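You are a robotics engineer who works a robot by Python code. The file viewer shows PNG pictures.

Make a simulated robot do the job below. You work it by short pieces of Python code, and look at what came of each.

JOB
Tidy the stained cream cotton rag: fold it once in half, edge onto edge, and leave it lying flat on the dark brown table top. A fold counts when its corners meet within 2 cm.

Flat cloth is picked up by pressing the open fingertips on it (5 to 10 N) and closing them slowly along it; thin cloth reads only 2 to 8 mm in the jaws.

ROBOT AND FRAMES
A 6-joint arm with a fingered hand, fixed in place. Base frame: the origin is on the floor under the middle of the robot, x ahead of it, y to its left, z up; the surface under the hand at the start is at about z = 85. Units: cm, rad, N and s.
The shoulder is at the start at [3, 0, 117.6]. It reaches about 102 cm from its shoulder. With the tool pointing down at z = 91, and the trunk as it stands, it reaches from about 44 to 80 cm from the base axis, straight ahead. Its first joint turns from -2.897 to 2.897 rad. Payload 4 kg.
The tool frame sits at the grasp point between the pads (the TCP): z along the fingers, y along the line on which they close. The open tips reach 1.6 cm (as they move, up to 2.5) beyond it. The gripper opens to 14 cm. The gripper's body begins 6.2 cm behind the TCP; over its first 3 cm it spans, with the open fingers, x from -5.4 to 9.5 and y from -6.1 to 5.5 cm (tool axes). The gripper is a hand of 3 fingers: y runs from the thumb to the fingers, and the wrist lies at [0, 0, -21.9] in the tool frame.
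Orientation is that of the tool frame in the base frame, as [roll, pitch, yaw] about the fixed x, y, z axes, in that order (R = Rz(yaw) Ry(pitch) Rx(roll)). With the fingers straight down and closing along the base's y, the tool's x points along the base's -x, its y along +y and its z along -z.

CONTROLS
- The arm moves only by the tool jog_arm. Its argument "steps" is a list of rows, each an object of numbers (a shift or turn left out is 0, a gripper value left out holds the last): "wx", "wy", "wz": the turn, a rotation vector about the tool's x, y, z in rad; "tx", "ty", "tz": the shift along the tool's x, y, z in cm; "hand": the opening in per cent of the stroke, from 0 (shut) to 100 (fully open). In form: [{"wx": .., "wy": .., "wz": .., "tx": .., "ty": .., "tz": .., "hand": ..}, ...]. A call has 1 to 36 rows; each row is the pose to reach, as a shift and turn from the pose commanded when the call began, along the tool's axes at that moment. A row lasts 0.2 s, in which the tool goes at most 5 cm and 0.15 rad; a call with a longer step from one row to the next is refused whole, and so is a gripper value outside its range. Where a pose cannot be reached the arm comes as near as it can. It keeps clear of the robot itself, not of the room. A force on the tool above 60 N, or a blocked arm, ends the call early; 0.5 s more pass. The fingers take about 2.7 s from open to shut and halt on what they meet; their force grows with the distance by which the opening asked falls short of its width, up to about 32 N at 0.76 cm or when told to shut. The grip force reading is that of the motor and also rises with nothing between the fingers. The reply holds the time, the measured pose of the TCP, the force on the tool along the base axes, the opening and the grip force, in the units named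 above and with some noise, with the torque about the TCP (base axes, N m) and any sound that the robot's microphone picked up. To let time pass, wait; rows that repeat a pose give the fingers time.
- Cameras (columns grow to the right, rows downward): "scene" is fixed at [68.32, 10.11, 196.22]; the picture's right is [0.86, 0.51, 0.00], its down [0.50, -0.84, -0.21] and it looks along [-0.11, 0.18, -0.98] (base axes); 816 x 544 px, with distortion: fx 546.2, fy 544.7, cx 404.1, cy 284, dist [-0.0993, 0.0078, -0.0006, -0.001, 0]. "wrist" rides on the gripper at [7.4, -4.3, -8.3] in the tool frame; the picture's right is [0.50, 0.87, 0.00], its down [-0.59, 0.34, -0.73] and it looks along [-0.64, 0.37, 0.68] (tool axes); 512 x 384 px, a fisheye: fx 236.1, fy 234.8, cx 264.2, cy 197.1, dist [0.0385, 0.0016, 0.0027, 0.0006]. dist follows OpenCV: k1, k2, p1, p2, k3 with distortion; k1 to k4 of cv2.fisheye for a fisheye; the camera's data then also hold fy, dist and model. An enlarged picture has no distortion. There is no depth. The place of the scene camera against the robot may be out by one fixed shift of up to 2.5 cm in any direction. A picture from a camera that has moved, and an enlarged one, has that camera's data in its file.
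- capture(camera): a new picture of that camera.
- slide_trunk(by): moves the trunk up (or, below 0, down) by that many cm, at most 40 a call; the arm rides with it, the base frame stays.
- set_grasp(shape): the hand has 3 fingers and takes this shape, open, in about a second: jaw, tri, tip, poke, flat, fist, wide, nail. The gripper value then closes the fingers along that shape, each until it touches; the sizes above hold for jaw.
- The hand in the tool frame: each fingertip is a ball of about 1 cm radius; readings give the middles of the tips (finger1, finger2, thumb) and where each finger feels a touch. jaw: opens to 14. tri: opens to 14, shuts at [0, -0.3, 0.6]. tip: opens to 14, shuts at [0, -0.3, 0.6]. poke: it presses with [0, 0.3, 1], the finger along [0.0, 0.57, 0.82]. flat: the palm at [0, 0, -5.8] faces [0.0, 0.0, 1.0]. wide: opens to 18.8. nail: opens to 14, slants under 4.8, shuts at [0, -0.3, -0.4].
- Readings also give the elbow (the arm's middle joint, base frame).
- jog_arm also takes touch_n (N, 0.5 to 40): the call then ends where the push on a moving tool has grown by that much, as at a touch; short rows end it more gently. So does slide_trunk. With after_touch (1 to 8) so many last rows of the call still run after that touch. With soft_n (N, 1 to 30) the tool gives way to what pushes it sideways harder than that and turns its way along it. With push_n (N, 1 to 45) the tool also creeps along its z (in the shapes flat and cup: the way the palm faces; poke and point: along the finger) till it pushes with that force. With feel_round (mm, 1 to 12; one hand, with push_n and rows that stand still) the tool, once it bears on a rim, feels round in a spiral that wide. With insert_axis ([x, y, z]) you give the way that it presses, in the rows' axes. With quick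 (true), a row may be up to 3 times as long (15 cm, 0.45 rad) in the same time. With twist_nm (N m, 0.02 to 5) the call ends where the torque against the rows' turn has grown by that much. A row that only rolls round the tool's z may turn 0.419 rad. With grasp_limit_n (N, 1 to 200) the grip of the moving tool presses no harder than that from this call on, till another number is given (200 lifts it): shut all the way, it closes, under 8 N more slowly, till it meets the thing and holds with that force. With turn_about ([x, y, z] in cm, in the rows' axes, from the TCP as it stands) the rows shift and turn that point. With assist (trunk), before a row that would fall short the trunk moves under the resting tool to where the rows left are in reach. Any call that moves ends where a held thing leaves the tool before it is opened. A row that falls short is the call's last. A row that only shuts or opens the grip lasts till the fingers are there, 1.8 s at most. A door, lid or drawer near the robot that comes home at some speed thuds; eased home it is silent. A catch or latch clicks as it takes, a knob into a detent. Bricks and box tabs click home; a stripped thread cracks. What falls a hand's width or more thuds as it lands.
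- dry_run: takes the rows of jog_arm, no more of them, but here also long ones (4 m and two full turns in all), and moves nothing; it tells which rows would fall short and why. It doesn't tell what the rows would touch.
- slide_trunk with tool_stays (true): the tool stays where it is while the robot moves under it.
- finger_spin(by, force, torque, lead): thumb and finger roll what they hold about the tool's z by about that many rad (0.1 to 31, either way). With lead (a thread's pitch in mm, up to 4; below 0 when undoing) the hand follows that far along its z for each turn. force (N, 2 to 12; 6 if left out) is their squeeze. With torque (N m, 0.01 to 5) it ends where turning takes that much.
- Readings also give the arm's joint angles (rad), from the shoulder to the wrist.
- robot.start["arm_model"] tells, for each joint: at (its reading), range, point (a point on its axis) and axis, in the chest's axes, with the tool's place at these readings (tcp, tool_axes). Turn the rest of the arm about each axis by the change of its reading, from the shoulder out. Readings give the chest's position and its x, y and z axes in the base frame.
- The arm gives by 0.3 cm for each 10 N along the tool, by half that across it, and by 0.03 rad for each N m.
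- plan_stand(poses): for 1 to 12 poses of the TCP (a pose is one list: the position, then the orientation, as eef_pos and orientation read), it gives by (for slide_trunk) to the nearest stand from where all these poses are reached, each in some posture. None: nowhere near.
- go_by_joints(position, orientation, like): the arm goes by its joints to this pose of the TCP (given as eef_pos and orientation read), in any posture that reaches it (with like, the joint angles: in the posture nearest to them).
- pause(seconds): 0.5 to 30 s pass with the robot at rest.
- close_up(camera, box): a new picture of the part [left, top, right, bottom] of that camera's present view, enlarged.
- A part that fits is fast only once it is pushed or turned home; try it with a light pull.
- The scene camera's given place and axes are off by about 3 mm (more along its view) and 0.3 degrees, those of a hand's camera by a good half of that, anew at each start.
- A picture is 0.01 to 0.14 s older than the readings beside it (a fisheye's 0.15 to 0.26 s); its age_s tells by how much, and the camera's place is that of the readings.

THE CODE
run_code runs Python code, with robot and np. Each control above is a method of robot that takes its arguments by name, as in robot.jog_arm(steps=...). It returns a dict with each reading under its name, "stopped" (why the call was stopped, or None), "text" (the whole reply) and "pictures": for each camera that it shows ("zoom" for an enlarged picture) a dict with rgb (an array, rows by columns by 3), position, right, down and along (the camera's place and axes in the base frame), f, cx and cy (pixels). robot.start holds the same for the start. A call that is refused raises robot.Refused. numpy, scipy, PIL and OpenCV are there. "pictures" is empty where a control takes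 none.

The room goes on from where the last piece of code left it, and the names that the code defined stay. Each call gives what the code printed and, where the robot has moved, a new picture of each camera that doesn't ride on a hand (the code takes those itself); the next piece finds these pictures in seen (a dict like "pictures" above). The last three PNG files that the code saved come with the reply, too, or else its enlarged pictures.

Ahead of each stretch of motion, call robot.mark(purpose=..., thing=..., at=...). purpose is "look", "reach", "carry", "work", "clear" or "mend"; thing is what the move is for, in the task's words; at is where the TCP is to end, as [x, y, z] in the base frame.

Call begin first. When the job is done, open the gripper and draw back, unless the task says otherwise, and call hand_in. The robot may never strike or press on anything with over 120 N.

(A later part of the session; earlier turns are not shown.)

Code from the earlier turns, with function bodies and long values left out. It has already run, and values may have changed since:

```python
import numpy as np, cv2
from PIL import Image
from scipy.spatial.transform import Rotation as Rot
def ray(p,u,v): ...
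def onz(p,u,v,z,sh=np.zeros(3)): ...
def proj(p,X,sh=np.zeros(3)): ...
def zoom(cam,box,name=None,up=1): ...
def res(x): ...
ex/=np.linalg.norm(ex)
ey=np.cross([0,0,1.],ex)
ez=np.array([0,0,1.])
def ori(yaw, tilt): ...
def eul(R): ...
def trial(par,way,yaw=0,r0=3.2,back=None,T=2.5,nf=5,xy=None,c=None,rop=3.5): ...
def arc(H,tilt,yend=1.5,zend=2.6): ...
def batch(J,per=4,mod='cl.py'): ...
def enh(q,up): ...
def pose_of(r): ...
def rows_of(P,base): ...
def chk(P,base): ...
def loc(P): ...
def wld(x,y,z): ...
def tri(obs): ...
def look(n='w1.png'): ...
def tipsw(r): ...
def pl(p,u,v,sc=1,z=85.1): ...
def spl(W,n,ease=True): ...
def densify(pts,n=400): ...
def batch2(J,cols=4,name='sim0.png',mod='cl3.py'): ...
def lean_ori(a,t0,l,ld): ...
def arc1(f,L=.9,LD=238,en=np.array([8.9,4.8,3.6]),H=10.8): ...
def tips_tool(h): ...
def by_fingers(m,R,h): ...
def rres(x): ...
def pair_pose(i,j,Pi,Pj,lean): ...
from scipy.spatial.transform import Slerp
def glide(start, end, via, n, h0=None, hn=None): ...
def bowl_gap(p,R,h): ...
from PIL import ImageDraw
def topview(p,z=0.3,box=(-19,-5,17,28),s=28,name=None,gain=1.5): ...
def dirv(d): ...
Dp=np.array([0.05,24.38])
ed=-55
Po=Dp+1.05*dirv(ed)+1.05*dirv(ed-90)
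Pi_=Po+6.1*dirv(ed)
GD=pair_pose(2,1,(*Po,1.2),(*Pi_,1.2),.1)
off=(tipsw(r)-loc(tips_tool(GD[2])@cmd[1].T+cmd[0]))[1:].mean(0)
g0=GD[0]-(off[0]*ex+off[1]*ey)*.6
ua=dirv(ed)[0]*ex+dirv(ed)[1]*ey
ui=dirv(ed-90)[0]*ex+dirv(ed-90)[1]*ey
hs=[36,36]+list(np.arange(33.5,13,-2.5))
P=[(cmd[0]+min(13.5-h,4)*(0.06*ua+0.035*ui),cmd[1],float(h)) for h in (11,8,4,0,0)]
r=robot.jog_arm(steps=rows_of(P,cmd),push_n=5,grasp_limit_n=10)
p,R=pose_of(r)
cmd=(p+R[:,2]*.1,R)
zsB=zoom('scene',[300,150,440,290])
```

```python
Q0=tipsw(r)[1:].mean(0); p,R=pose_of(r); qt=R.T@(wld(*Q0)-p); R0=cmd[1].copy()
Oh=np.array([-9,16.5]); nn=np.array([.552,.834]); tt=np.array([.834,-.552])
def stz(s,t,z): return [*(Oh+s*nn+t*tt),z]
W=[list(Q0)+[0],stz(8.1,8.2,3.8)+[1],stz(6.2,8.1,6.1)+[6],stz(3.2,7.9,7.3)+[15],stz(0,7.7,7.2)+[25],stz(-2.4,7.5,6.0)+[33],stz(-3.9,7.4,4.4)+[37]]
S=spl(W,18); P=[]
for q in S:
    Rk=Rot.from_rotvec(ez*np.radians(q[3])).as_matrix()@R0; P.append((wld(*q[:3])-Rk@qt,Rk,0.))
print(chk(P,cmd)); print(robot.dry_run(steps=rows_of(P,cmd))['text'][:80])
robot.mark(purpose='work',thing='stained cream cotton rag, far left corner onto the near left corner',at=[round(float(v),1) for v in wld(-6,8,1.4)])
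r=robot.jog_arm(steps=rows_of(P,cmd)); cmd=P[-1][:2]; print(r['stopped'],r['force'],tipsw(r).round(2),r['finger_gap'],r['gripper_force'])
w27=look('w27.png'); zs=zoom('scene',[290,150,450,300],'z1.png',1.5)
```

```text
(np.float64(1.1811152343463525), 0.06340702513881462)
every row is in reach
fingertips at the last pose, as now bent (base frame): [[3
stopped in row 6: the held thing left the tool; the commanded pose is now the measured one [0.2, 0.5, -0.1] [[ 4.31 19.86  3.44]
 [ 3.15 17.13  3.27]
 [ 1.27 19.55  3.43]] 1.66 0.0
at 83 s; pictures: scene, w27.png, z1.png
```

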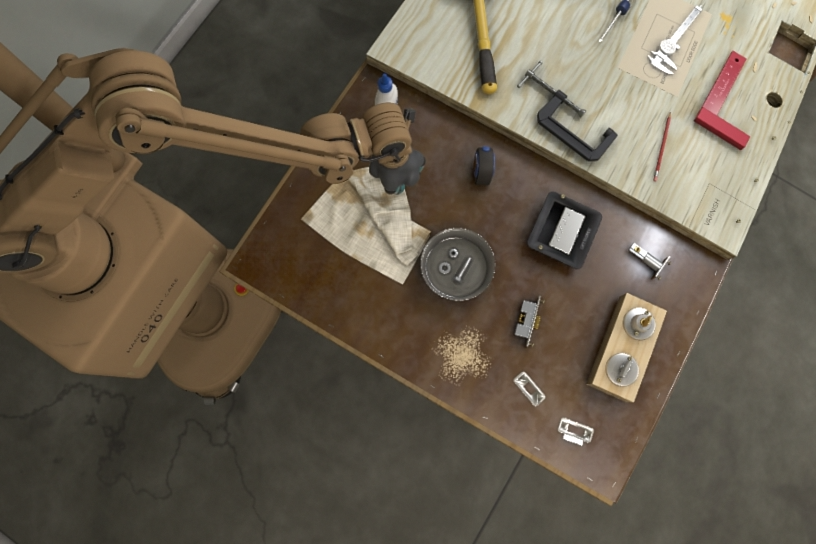

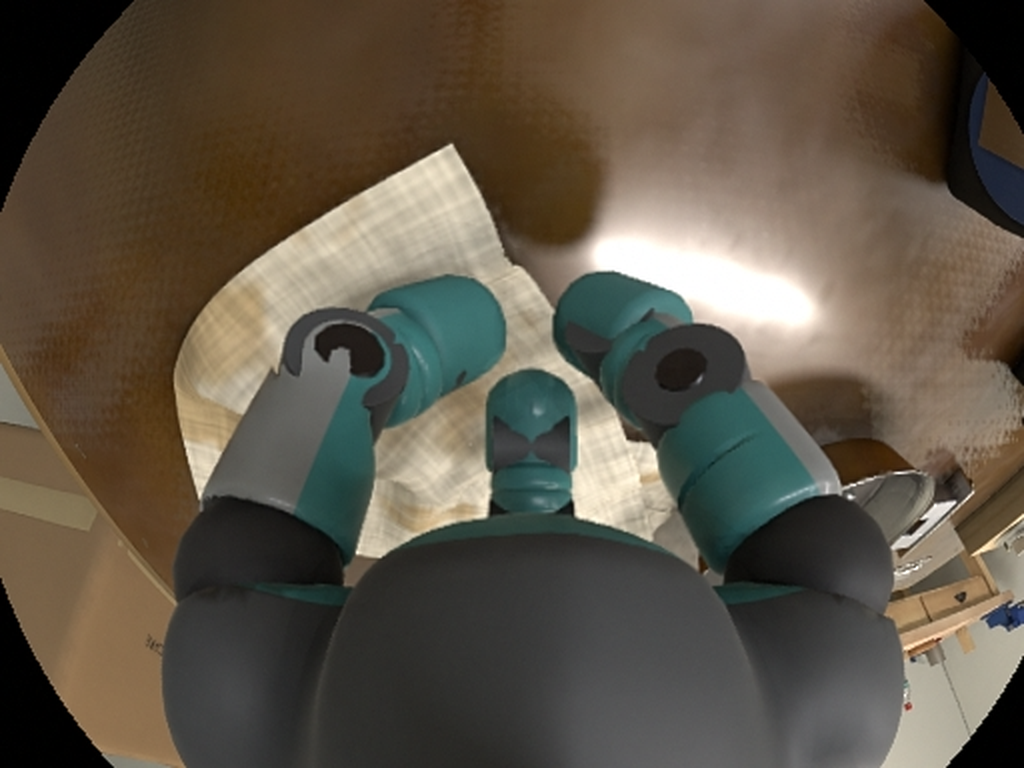

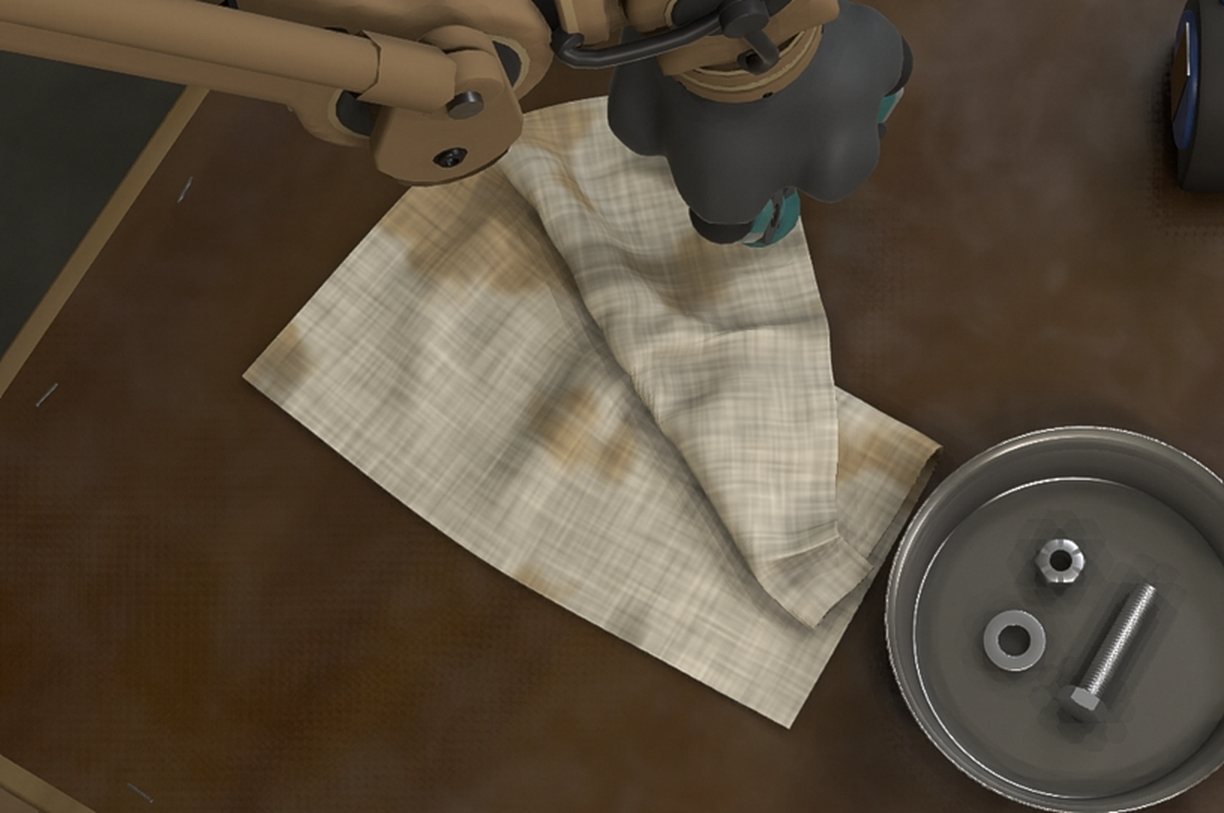

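```python
print(r['text'])
p,R=pose_of(r); cmd=(p,R)
names=['w%d'%i for i in range(1,20)]+['w25']
M=Image.new('RGB',(5*300,4*225))
for k,n in enumerate(names):
    im=Image.fromarray(globals()[n]['rgb']).crop((112,70,412,295)); ImageDraw.Draw(im).text((4,4),n+' z=%.1f'%(globals()[n]['position'][2]-85),fill=(255,255,0)); M.paste(im,(k%5*300,k//5*225))
M.save('m1.png')
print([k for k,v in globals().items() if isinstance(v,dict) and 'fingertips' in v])
```

```text
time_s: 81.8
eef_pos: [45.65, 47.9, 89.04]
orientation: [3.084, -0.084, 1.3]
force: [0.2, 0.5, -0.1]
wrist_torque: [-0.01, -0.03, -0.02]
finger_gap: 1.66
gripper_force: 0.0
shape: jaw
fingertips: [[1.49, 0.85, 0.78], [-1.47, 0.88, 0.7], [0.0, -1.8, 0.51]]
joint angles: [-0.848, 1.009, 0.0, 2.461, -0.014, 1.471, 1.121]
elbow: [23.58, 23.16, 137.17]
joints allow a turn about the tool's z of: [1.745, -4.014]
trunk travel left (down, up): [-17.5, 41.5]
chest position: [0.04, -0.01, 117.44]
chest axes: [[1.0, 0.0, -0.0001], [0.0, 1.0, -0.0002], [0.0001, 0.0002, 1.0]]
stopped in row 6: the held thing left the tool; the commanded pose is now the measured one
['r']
at 83 s; pictures: m1.png
```

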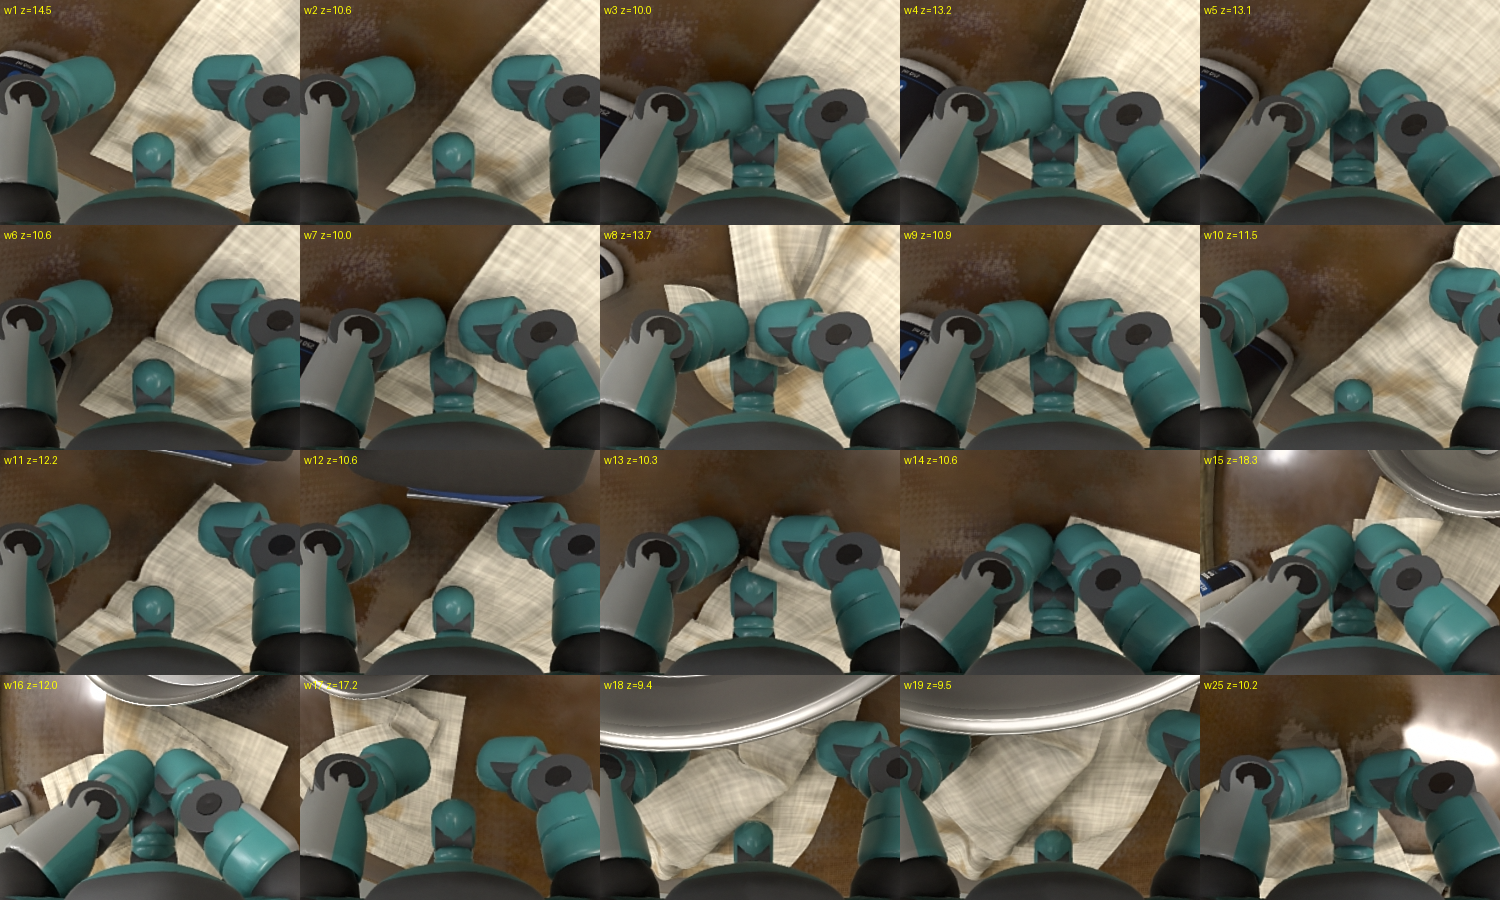

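```python
w28=look('w28.png'); zw=zoom('wrist',[180,50,320,190],'z2.png',1.7)
topview(w28,z=0.15,box=(-12,10,10,28),s=45,name='t1.png')
for n,(u,v) in dict(D=(453,144),e1=(490,215),e2=(507,259),crest=(519,266),e3=(550,303),e4=(625,438),s1=(355,197)).items(): print(n,pl(w28,u,v,2,85.1).round(2))
```

```text
D [ 0.86 23.54  0.1 ]
e1 [ 1.96 21.53  0.1 ]
e2 [ 2.56 20.14  0.1 ]
crest [ 2.94 19.92  0.1 ]
e3 [ 4.06 18.63  0.1 ]
e4 [ 8.32 11.94  0.1 ]
s1 [-1.8  22.01  0.1 ]
at 84 s; pictures: w28.png, z2.png, t1.png
```

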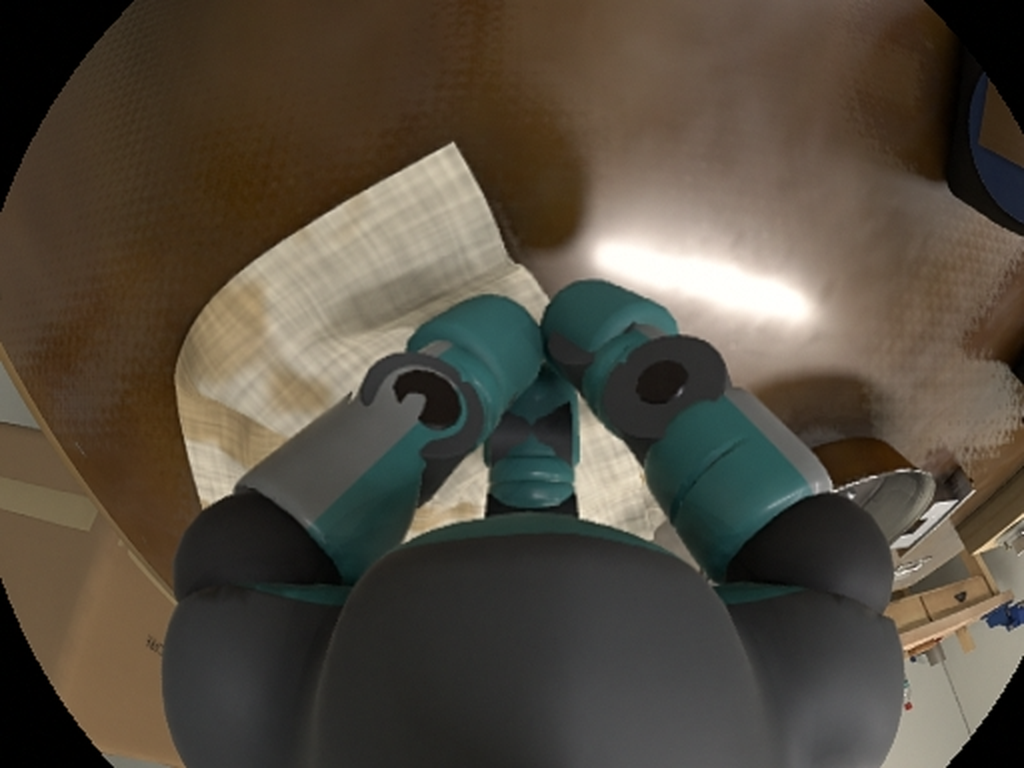

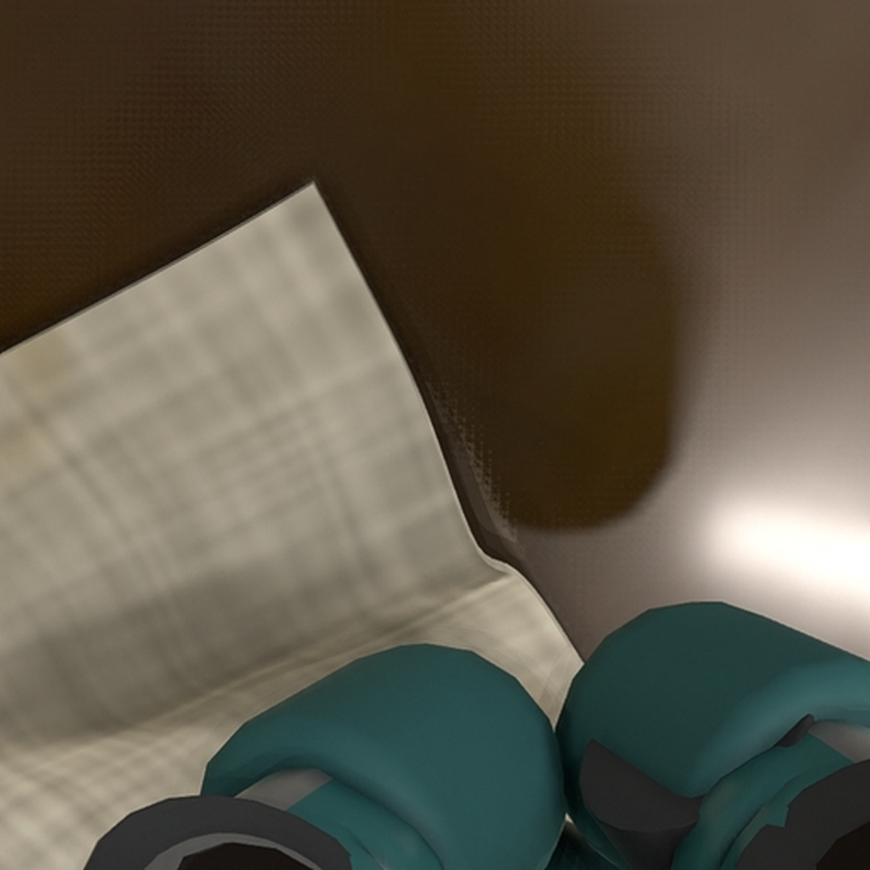

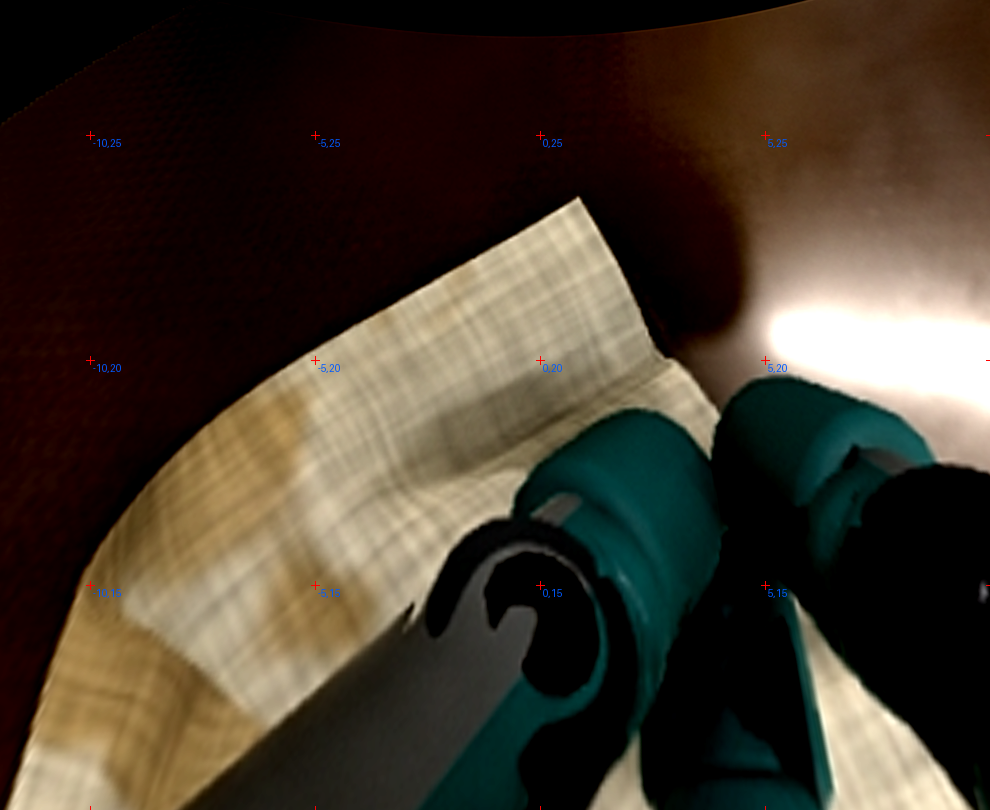

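```python
Dp=np.array([0.86,23.54]); ed=-56.5
Po=Dp+0.7*dirv(ed)+1.15*dirv(ed-90); Pi_=Dp+5.7*dirv(ed)+1.15*dirv(ed-90)
GD=pair_pose(2,1,(*Po,1.2),(*Pi_,1.25),.11); h0=GD[2]; print(h0,loc(cmd[0]).round(2),loc(GD[0]).round(2))
g0=GD[0]-0.07*ey
robot.mark(purpose='mend',thing='stained cream cotton rag, far left corner (pinch again after the slip)',at=[round(float(v),1) for v in g0])
Sl=Slerp([0,1],Rot.from_matrix([cmd[1],GD[1]])); P=[]
zt=cmd[0][2]-g0[2]
for f,z,h in ((.15,zt,7),(.4,zt,14),(.7,zt-.1,21),(.92,zt-.35,h0),(1,1.1,h0),(1,.7,h0),(1,.4,h0),(1,.2,h0),(1,0,h0),(1,-.2,h0),(1,-.45,h0)):
    q=cmd[0]*(1-f)+g0*f; q[2]=g0[2]+z; P.append((q,Sl(f).as_matrix(),float(h)))
r=robot.jog_arm(steps=rows_of(P,cmd),touch_n=2.5); print(r['stopped'],r['force'],tipsw(r).round(2),r['finger_gap'],r['fingertips'])
p,R=pose_of(r); cmd=(p+R[:,2]*.1,R)
T=tipsw(r)
for k in (2,1): print((T[k,:2]-Dp)@dirv(ed),(T[k,:2]-Dp)@dirv(ed-90))
w29=look('w29.png')
```

```text
26.955652570102366 [ 2.87 18.79  4.04] [ 2.81 21.    1.96]
stopped in row 11: the force on the tool changed by as much as was asked; the commanded pose now lies on the row's line, as far along as the tool got [0.1, -0.8, 2.2] [[ 5.04 22.4   1.77]
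 [ 2.98 17.95  1.33]
 [ 0.07 22.17  1.32]] 3.69 [[2.45, 1.42, 0.61], [-2.47, 1.53, 0.64], [0.03, -2.95, 0.6]]
0.7035562437281015 1.4149081450397238
5.833090383990885 1.3159547468247197
at 86 s; pictures: scene, w29.png
```

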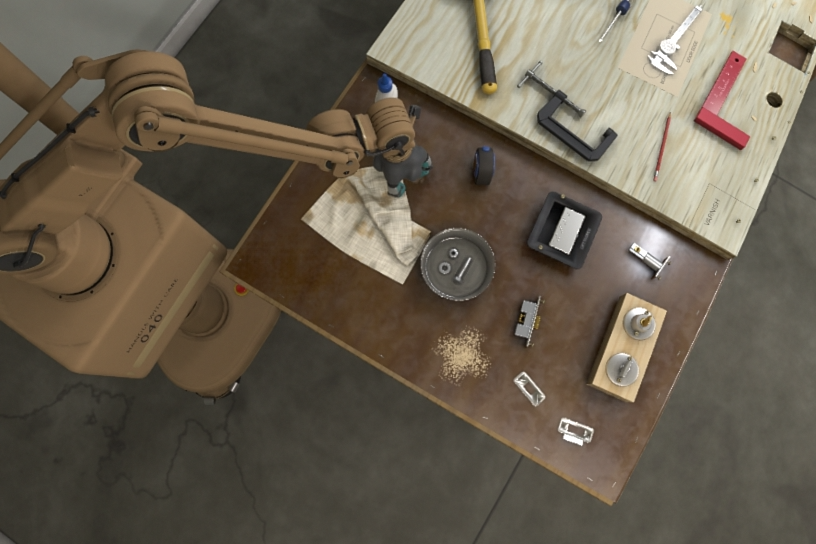

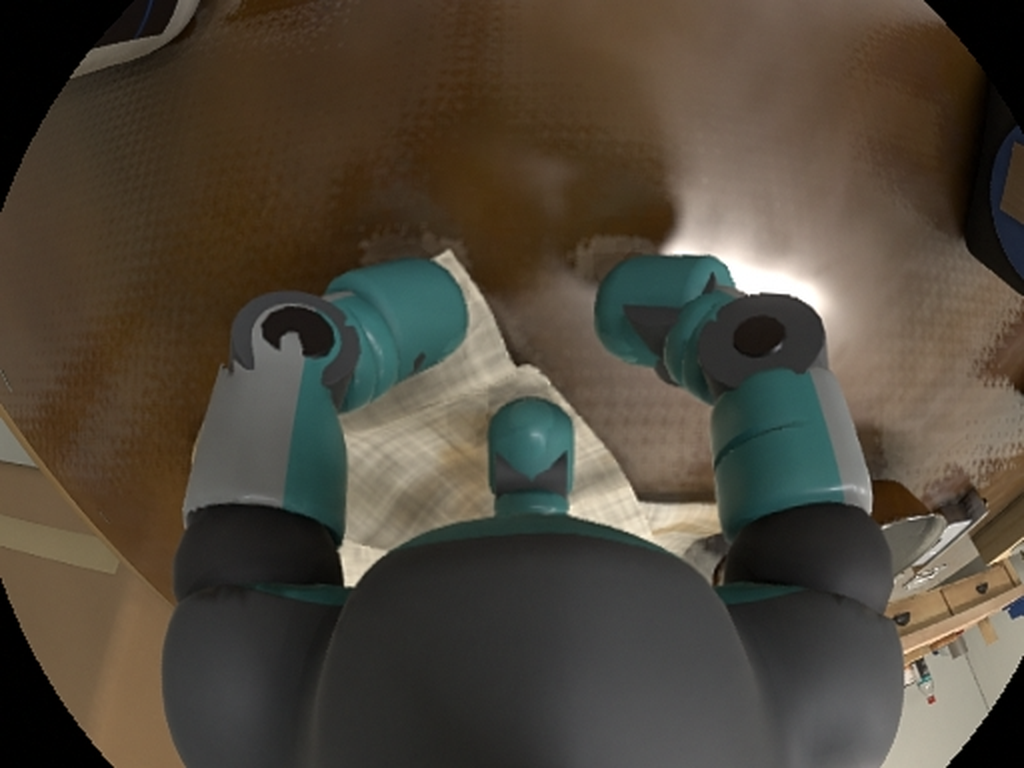

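```python
ua=dirv(ed)[0]*ex+dirv(ed)[1]*ey; ui=dirv(ed-90)[0]*ex+dirv(ed-90)[1]*ey
hs=[h0]+list(np.linspace(h0-2.4,12.5,6))
P=[(cmd[0]+(h0-h)*(0.03*ua+0.035*ui),cmd[1],float(h)) for h in hs]
r=robot.jog_arm(steps=rows_of(P,cmd),push_n=3); print(r['stopped'],r['force'],tipsw(r).round(2),r['finger_gap'],r['gripper_force'],r['fingertips'])
p,R=pose_of(r); cmd=(p+R[:,2]*.08,R)
w30=look('w30.png'); zw=zoom('wrist',[180,100,340,240],'z2.png',1.6)
```

```text
None [0.4, -1.1, 0.2] [[ 3.74 21.    1.6 ]
 [ 2.82 18.94  1.5 ]
 [ 1.24 21.    1.34]] 1.99 10.2 [[1.1, 0.64, 0.29], [-1.16, 0.73, 0.2], [-0.02, -1.61, 0.32]]
at 89 s; pictures: scene, w30.png, z2.png
```

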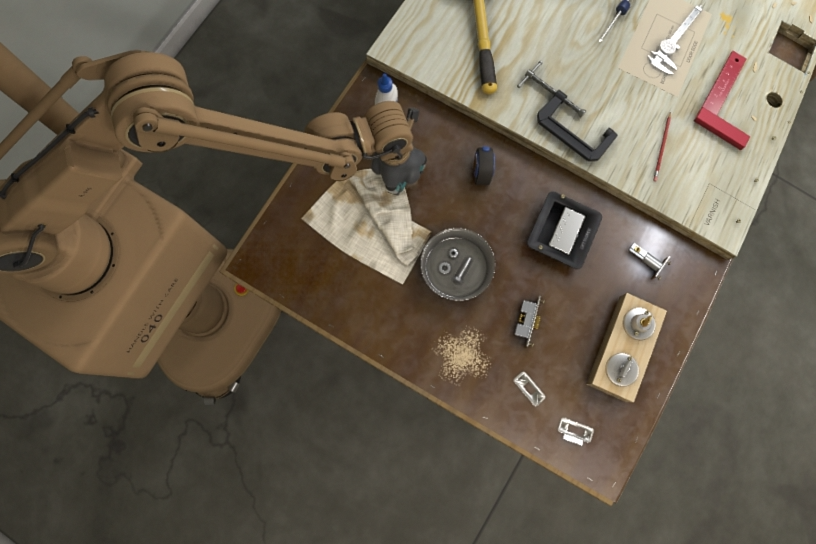

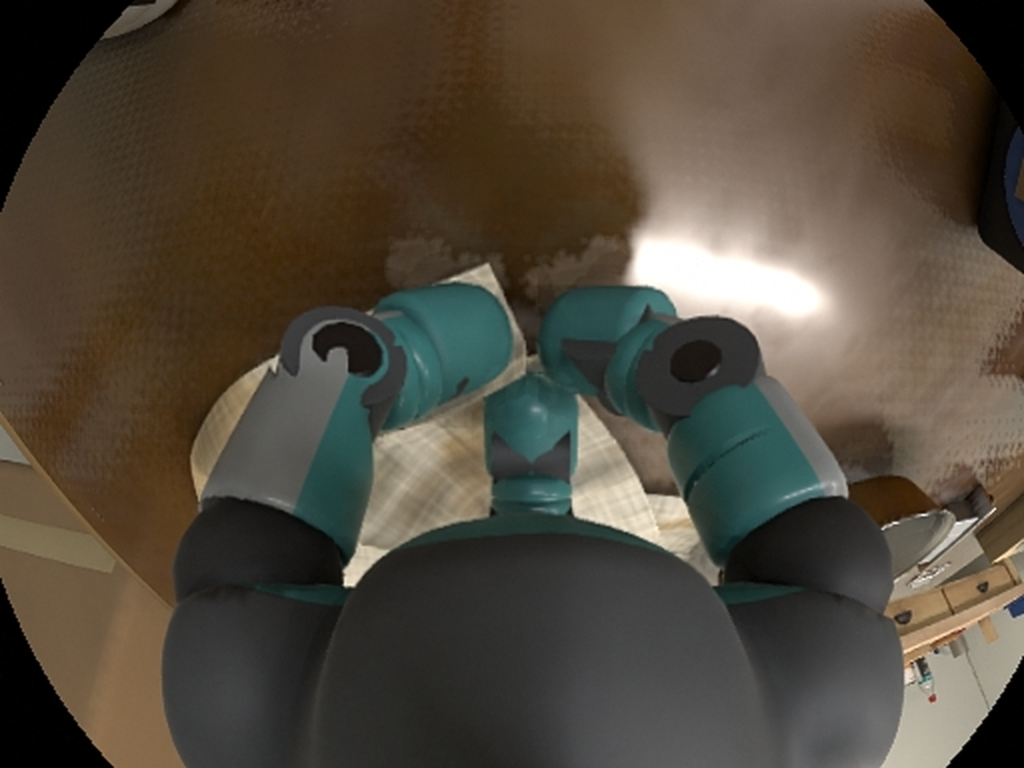

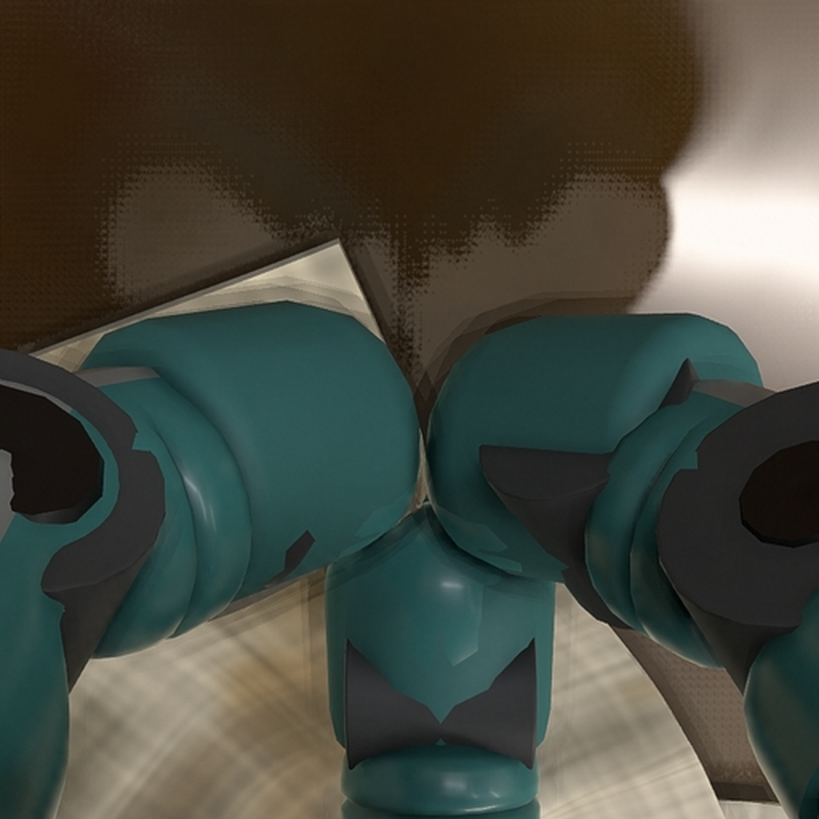

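```python
c=robot.capture(camera='wrist'); print(c['text'][-900:]); w31=c['pictures']['wrist']; Image.fromarray(w31['rgb']).resize((1024,768),Image.LANCZOS).save('w31.png')
zw=zoom('wrist',[220,140,300,220],'z2.png',1.8)
zs=zoom('scene',[350,150,430,230],'z1.png',1.6)
```

```text
taken
at 89 s; pictures: w31.png, z2.png, z1.png
```

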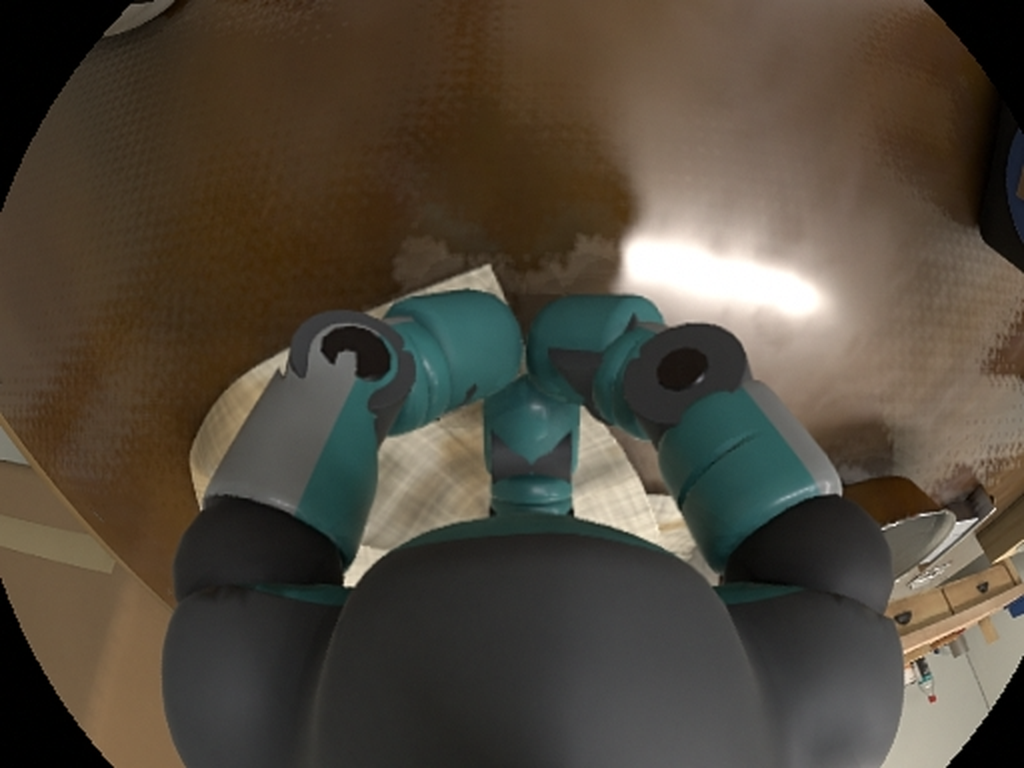

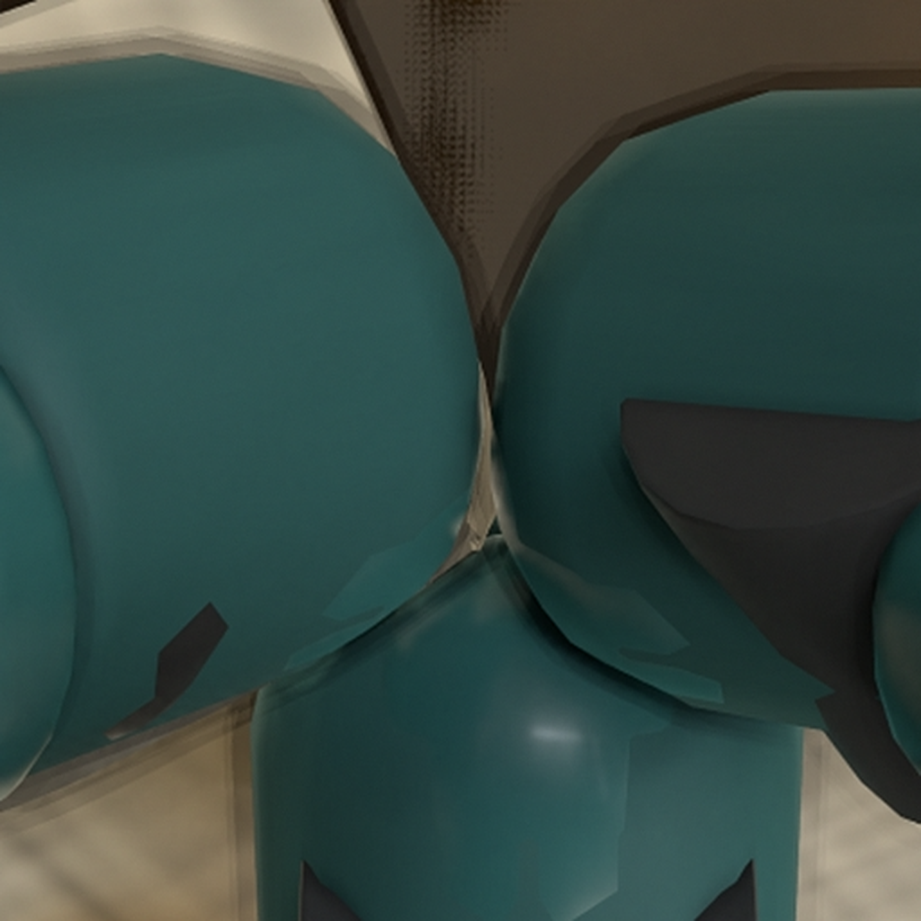

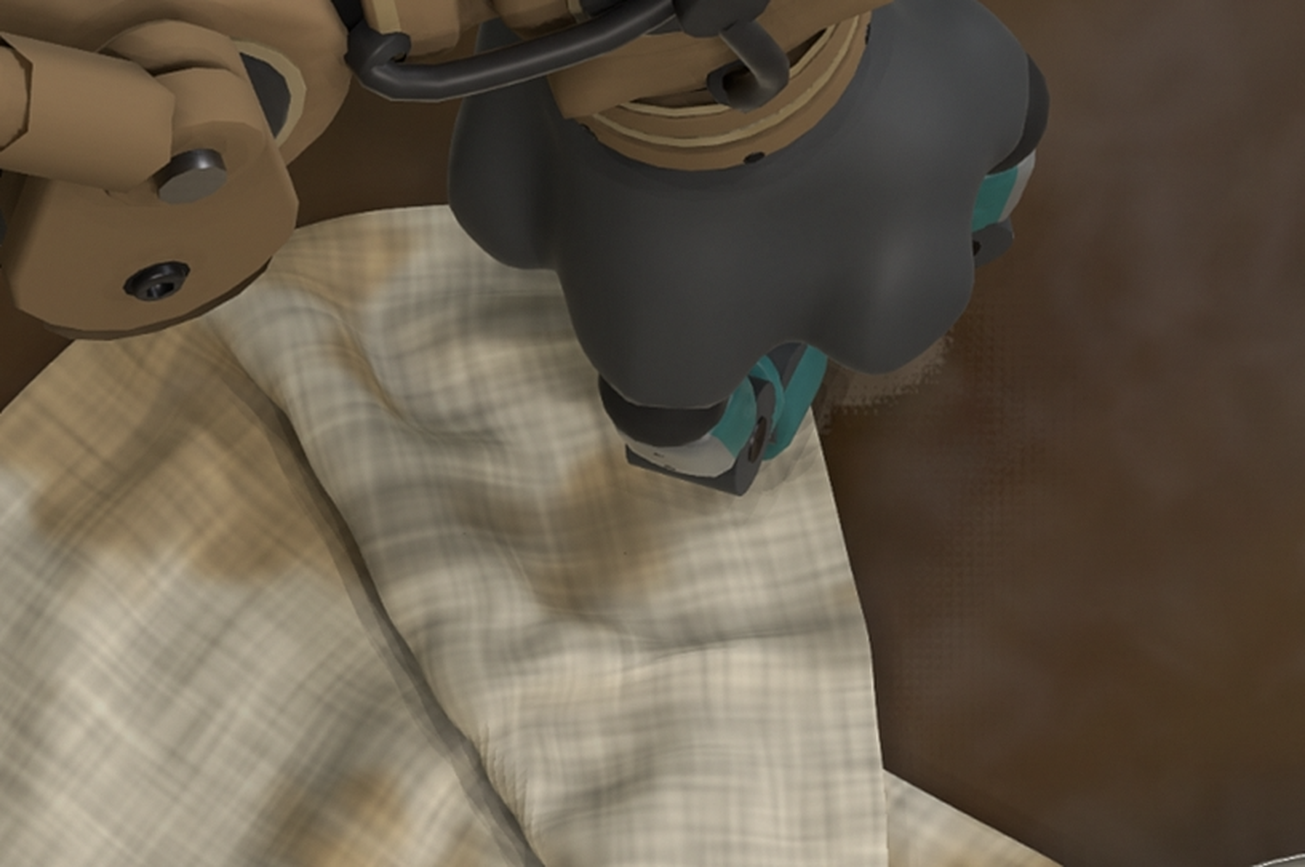

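```python
print(loc(cmd[0]), pl(w31,489,264,2,85.1).round(2))
P=[(cmd[0]+ez*.5,cmd[1],12.5),(cmd[0]+ez*.8,cmd[1],20.),(cmd[0]+ez*.8,cmd[1],27.),(cmd[0]+ez*.8,cmd[1],27.)]
r=robot.jog_arm(steps=rows_of(P,cmd)); cmd=P[-1][:2]; print(r['stopped'],r['force'],tipsw(r).round(2),r['finger_gap'],r['gripper_force'],r['fingertips'])
w32=look('w32.png'); zw=zoom('wrist',[200,100,320,220],'z2.png',1.8); topview(w32,z=0.15,box=(-8,12,10,28),s=55,name='t1.png')
```

```text
[ 2.67 20.29  1.68] [ 1.63 22.67  0.1 ]
None [-1.2, -0.6, -0.8] [[ 4.86 21.92  2.48]
 [ 2.75 17.38  2.05]
 [-0.13 21.61  1.99]] 3.66 0.2 [[2.5, 1.44, 0.6], [-2.52, 1.54, 0.61], [-0.01, -2.92, 0.62]]
at 90 s; pictures: scene, w32.png, z2.png, t1.png
```

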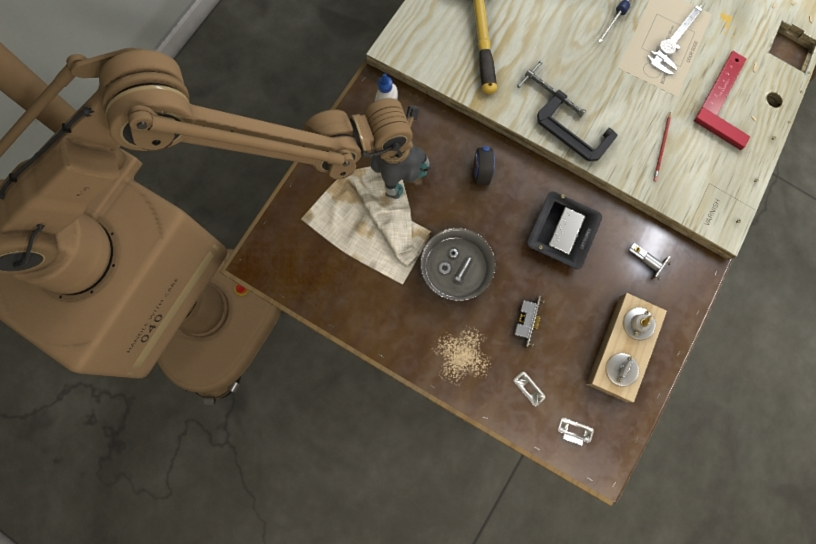

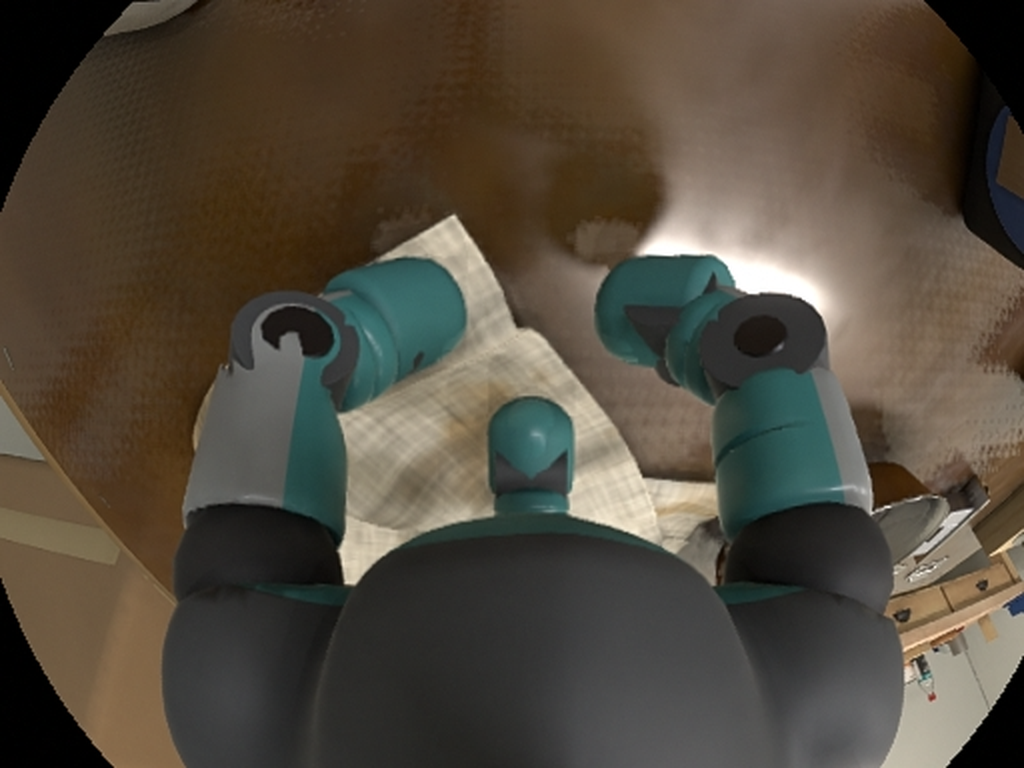

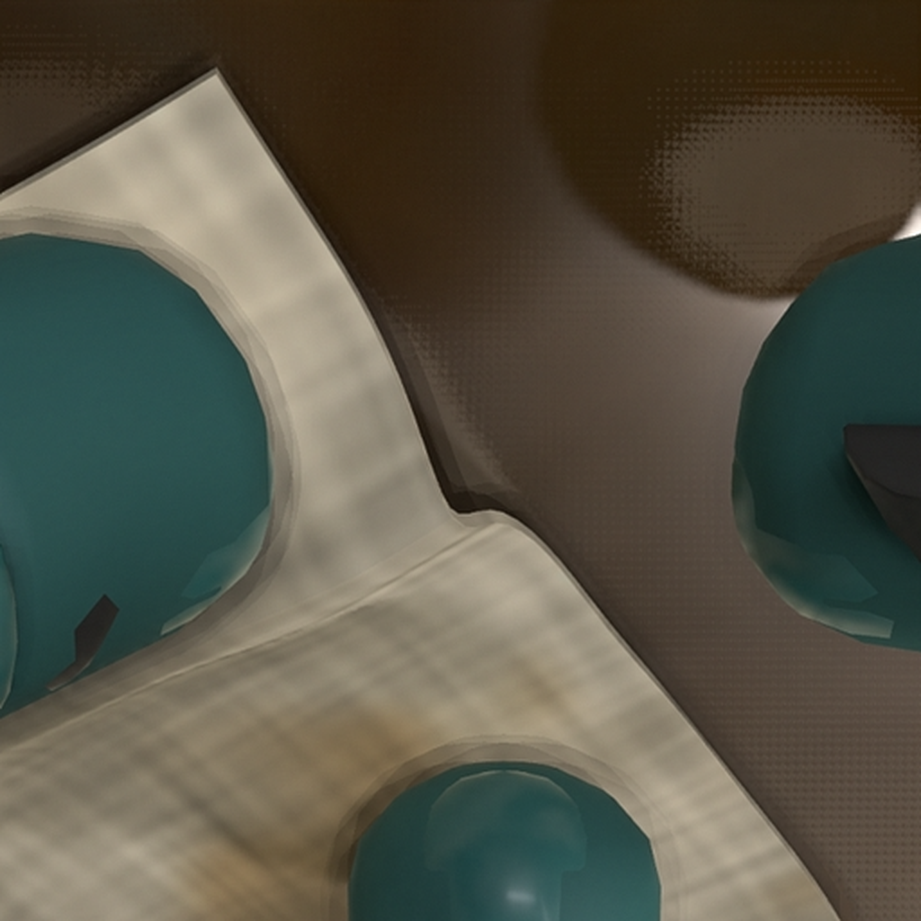

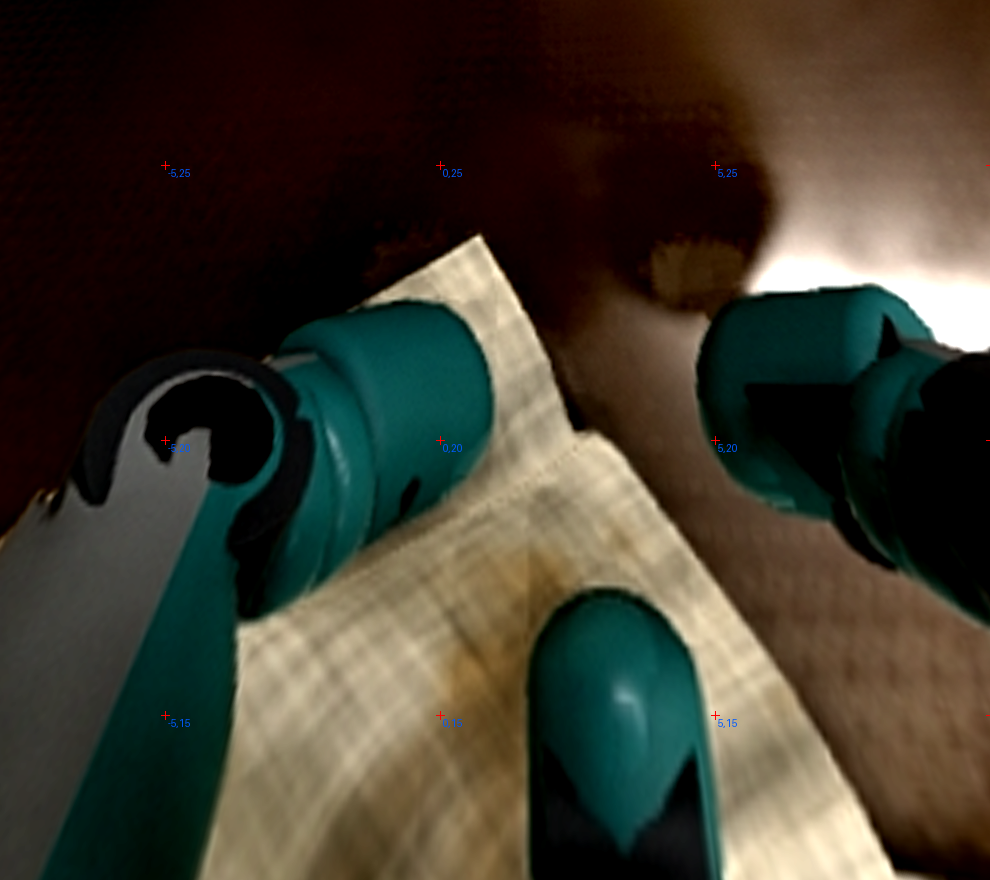

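```python
Dp=pl(w32,454,214,2,85.1)[:2]; print(Dp,pl(w32,560,355,2,85.1),pl(w32,540,335,2,85.1)); ed=-56
Po=Dp+0.8*dirv(ed)+1.1*dirv(ed-90); Pi_=Dp+6.15*dirv(ed)+1.15*dirv(ed-90)
GD=pair_pose(2,1,(*Po,1.25),(*Pi_,1.2),.11); h0=GD[2]; g0=GD[0]; print(h0,loc(g0),loc(cmd[0]))
P=[(g0+ez*z,GD[1],h0) for z in (.7,.45,.25,.05,-.15,-.35,-.55)]
r=robot.jog_arm(steps=rows_of(P,cmd),touch_n=3); print(r['stopped'][:40],r['force'],tipsw(r).round(2),r['finger_gap'])
p,R=pose_of(r); cmd=(p+R[:,2]*.1,R); T=tipsw(r)
for k in (2,1): print((T[k,:2]-Dp)@dirv(ed),(T[k,:2]-Dp)@dirv(ed-90))
ua=dirv(ed)[0]*ex+dirv(ed)[1]*ey; ui=dirv(ed-90)[0]*ex+dirv(ed-90)[1]*ey
hs=[h0,h0]+list(np.linspace(h0-2.4,12,7))+[12,12,12]
P=[(cmd[0]+(h0-h)*(0.035*ua+0.035*ui),cmd[1],float(h)) for h in hs]
r=robot.jog_arm(steps=rows_of(P,cmd),push_n=7); print(r['stopped'],r['force'],tipsw(r).round(2),r['finger_gap'],r['gripper_force'],r['fingertips'])
p,R=pose_of(r); cmd=(p+R[:,2]*.15,R); F=np.array(r['fingertips']); print(np.linalg.norm(F[1]-F[2]),np.linalg.norm(F[0]-F[1]),np.linalg.norm(F[0]-F[2]))
w33=look('w33.png'); zw=zoom('wrist',[200,120,320,240],'z2.png',1.8)
```

```text
[ 0.72 23.71] [ 3.87 19.03  0.1 ] [ 3.17 19.82  0.1 ]
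29.844195974695708 [ 2.96 21.    1.97] [ 2.67 20.29  2.48]
stopped in row 7: the force on the tool  [-0.2, 0.1, 1.7] [[ 5.5  22.71  1.6 ]
 [ 3.04 18.02  1.11]
 [ 0.18 22.52  1.19]] 4.05
0.6830043572842729 1.1145920583952853
6.0074394626597485 1.2559384250817147
stopped in row 6: the held thing left the tool; the commanded pose is now the measured one [0.9, 0.2, 4.0] [[ 4.92 22.06  1.54]
 [ 3.07 18.31  1.19]
 [ 0.79 21.78  1.29]] 3.23 10.2 [[2.14, 1.17, 0.52], [-2.05, 1.21, 0.44], [0.02, -2.39, 0.37]]
4.153287854218631 4.190954545208048 4.14614278577089
at 94 s; pictures: scene, w33.png, z2.png
```

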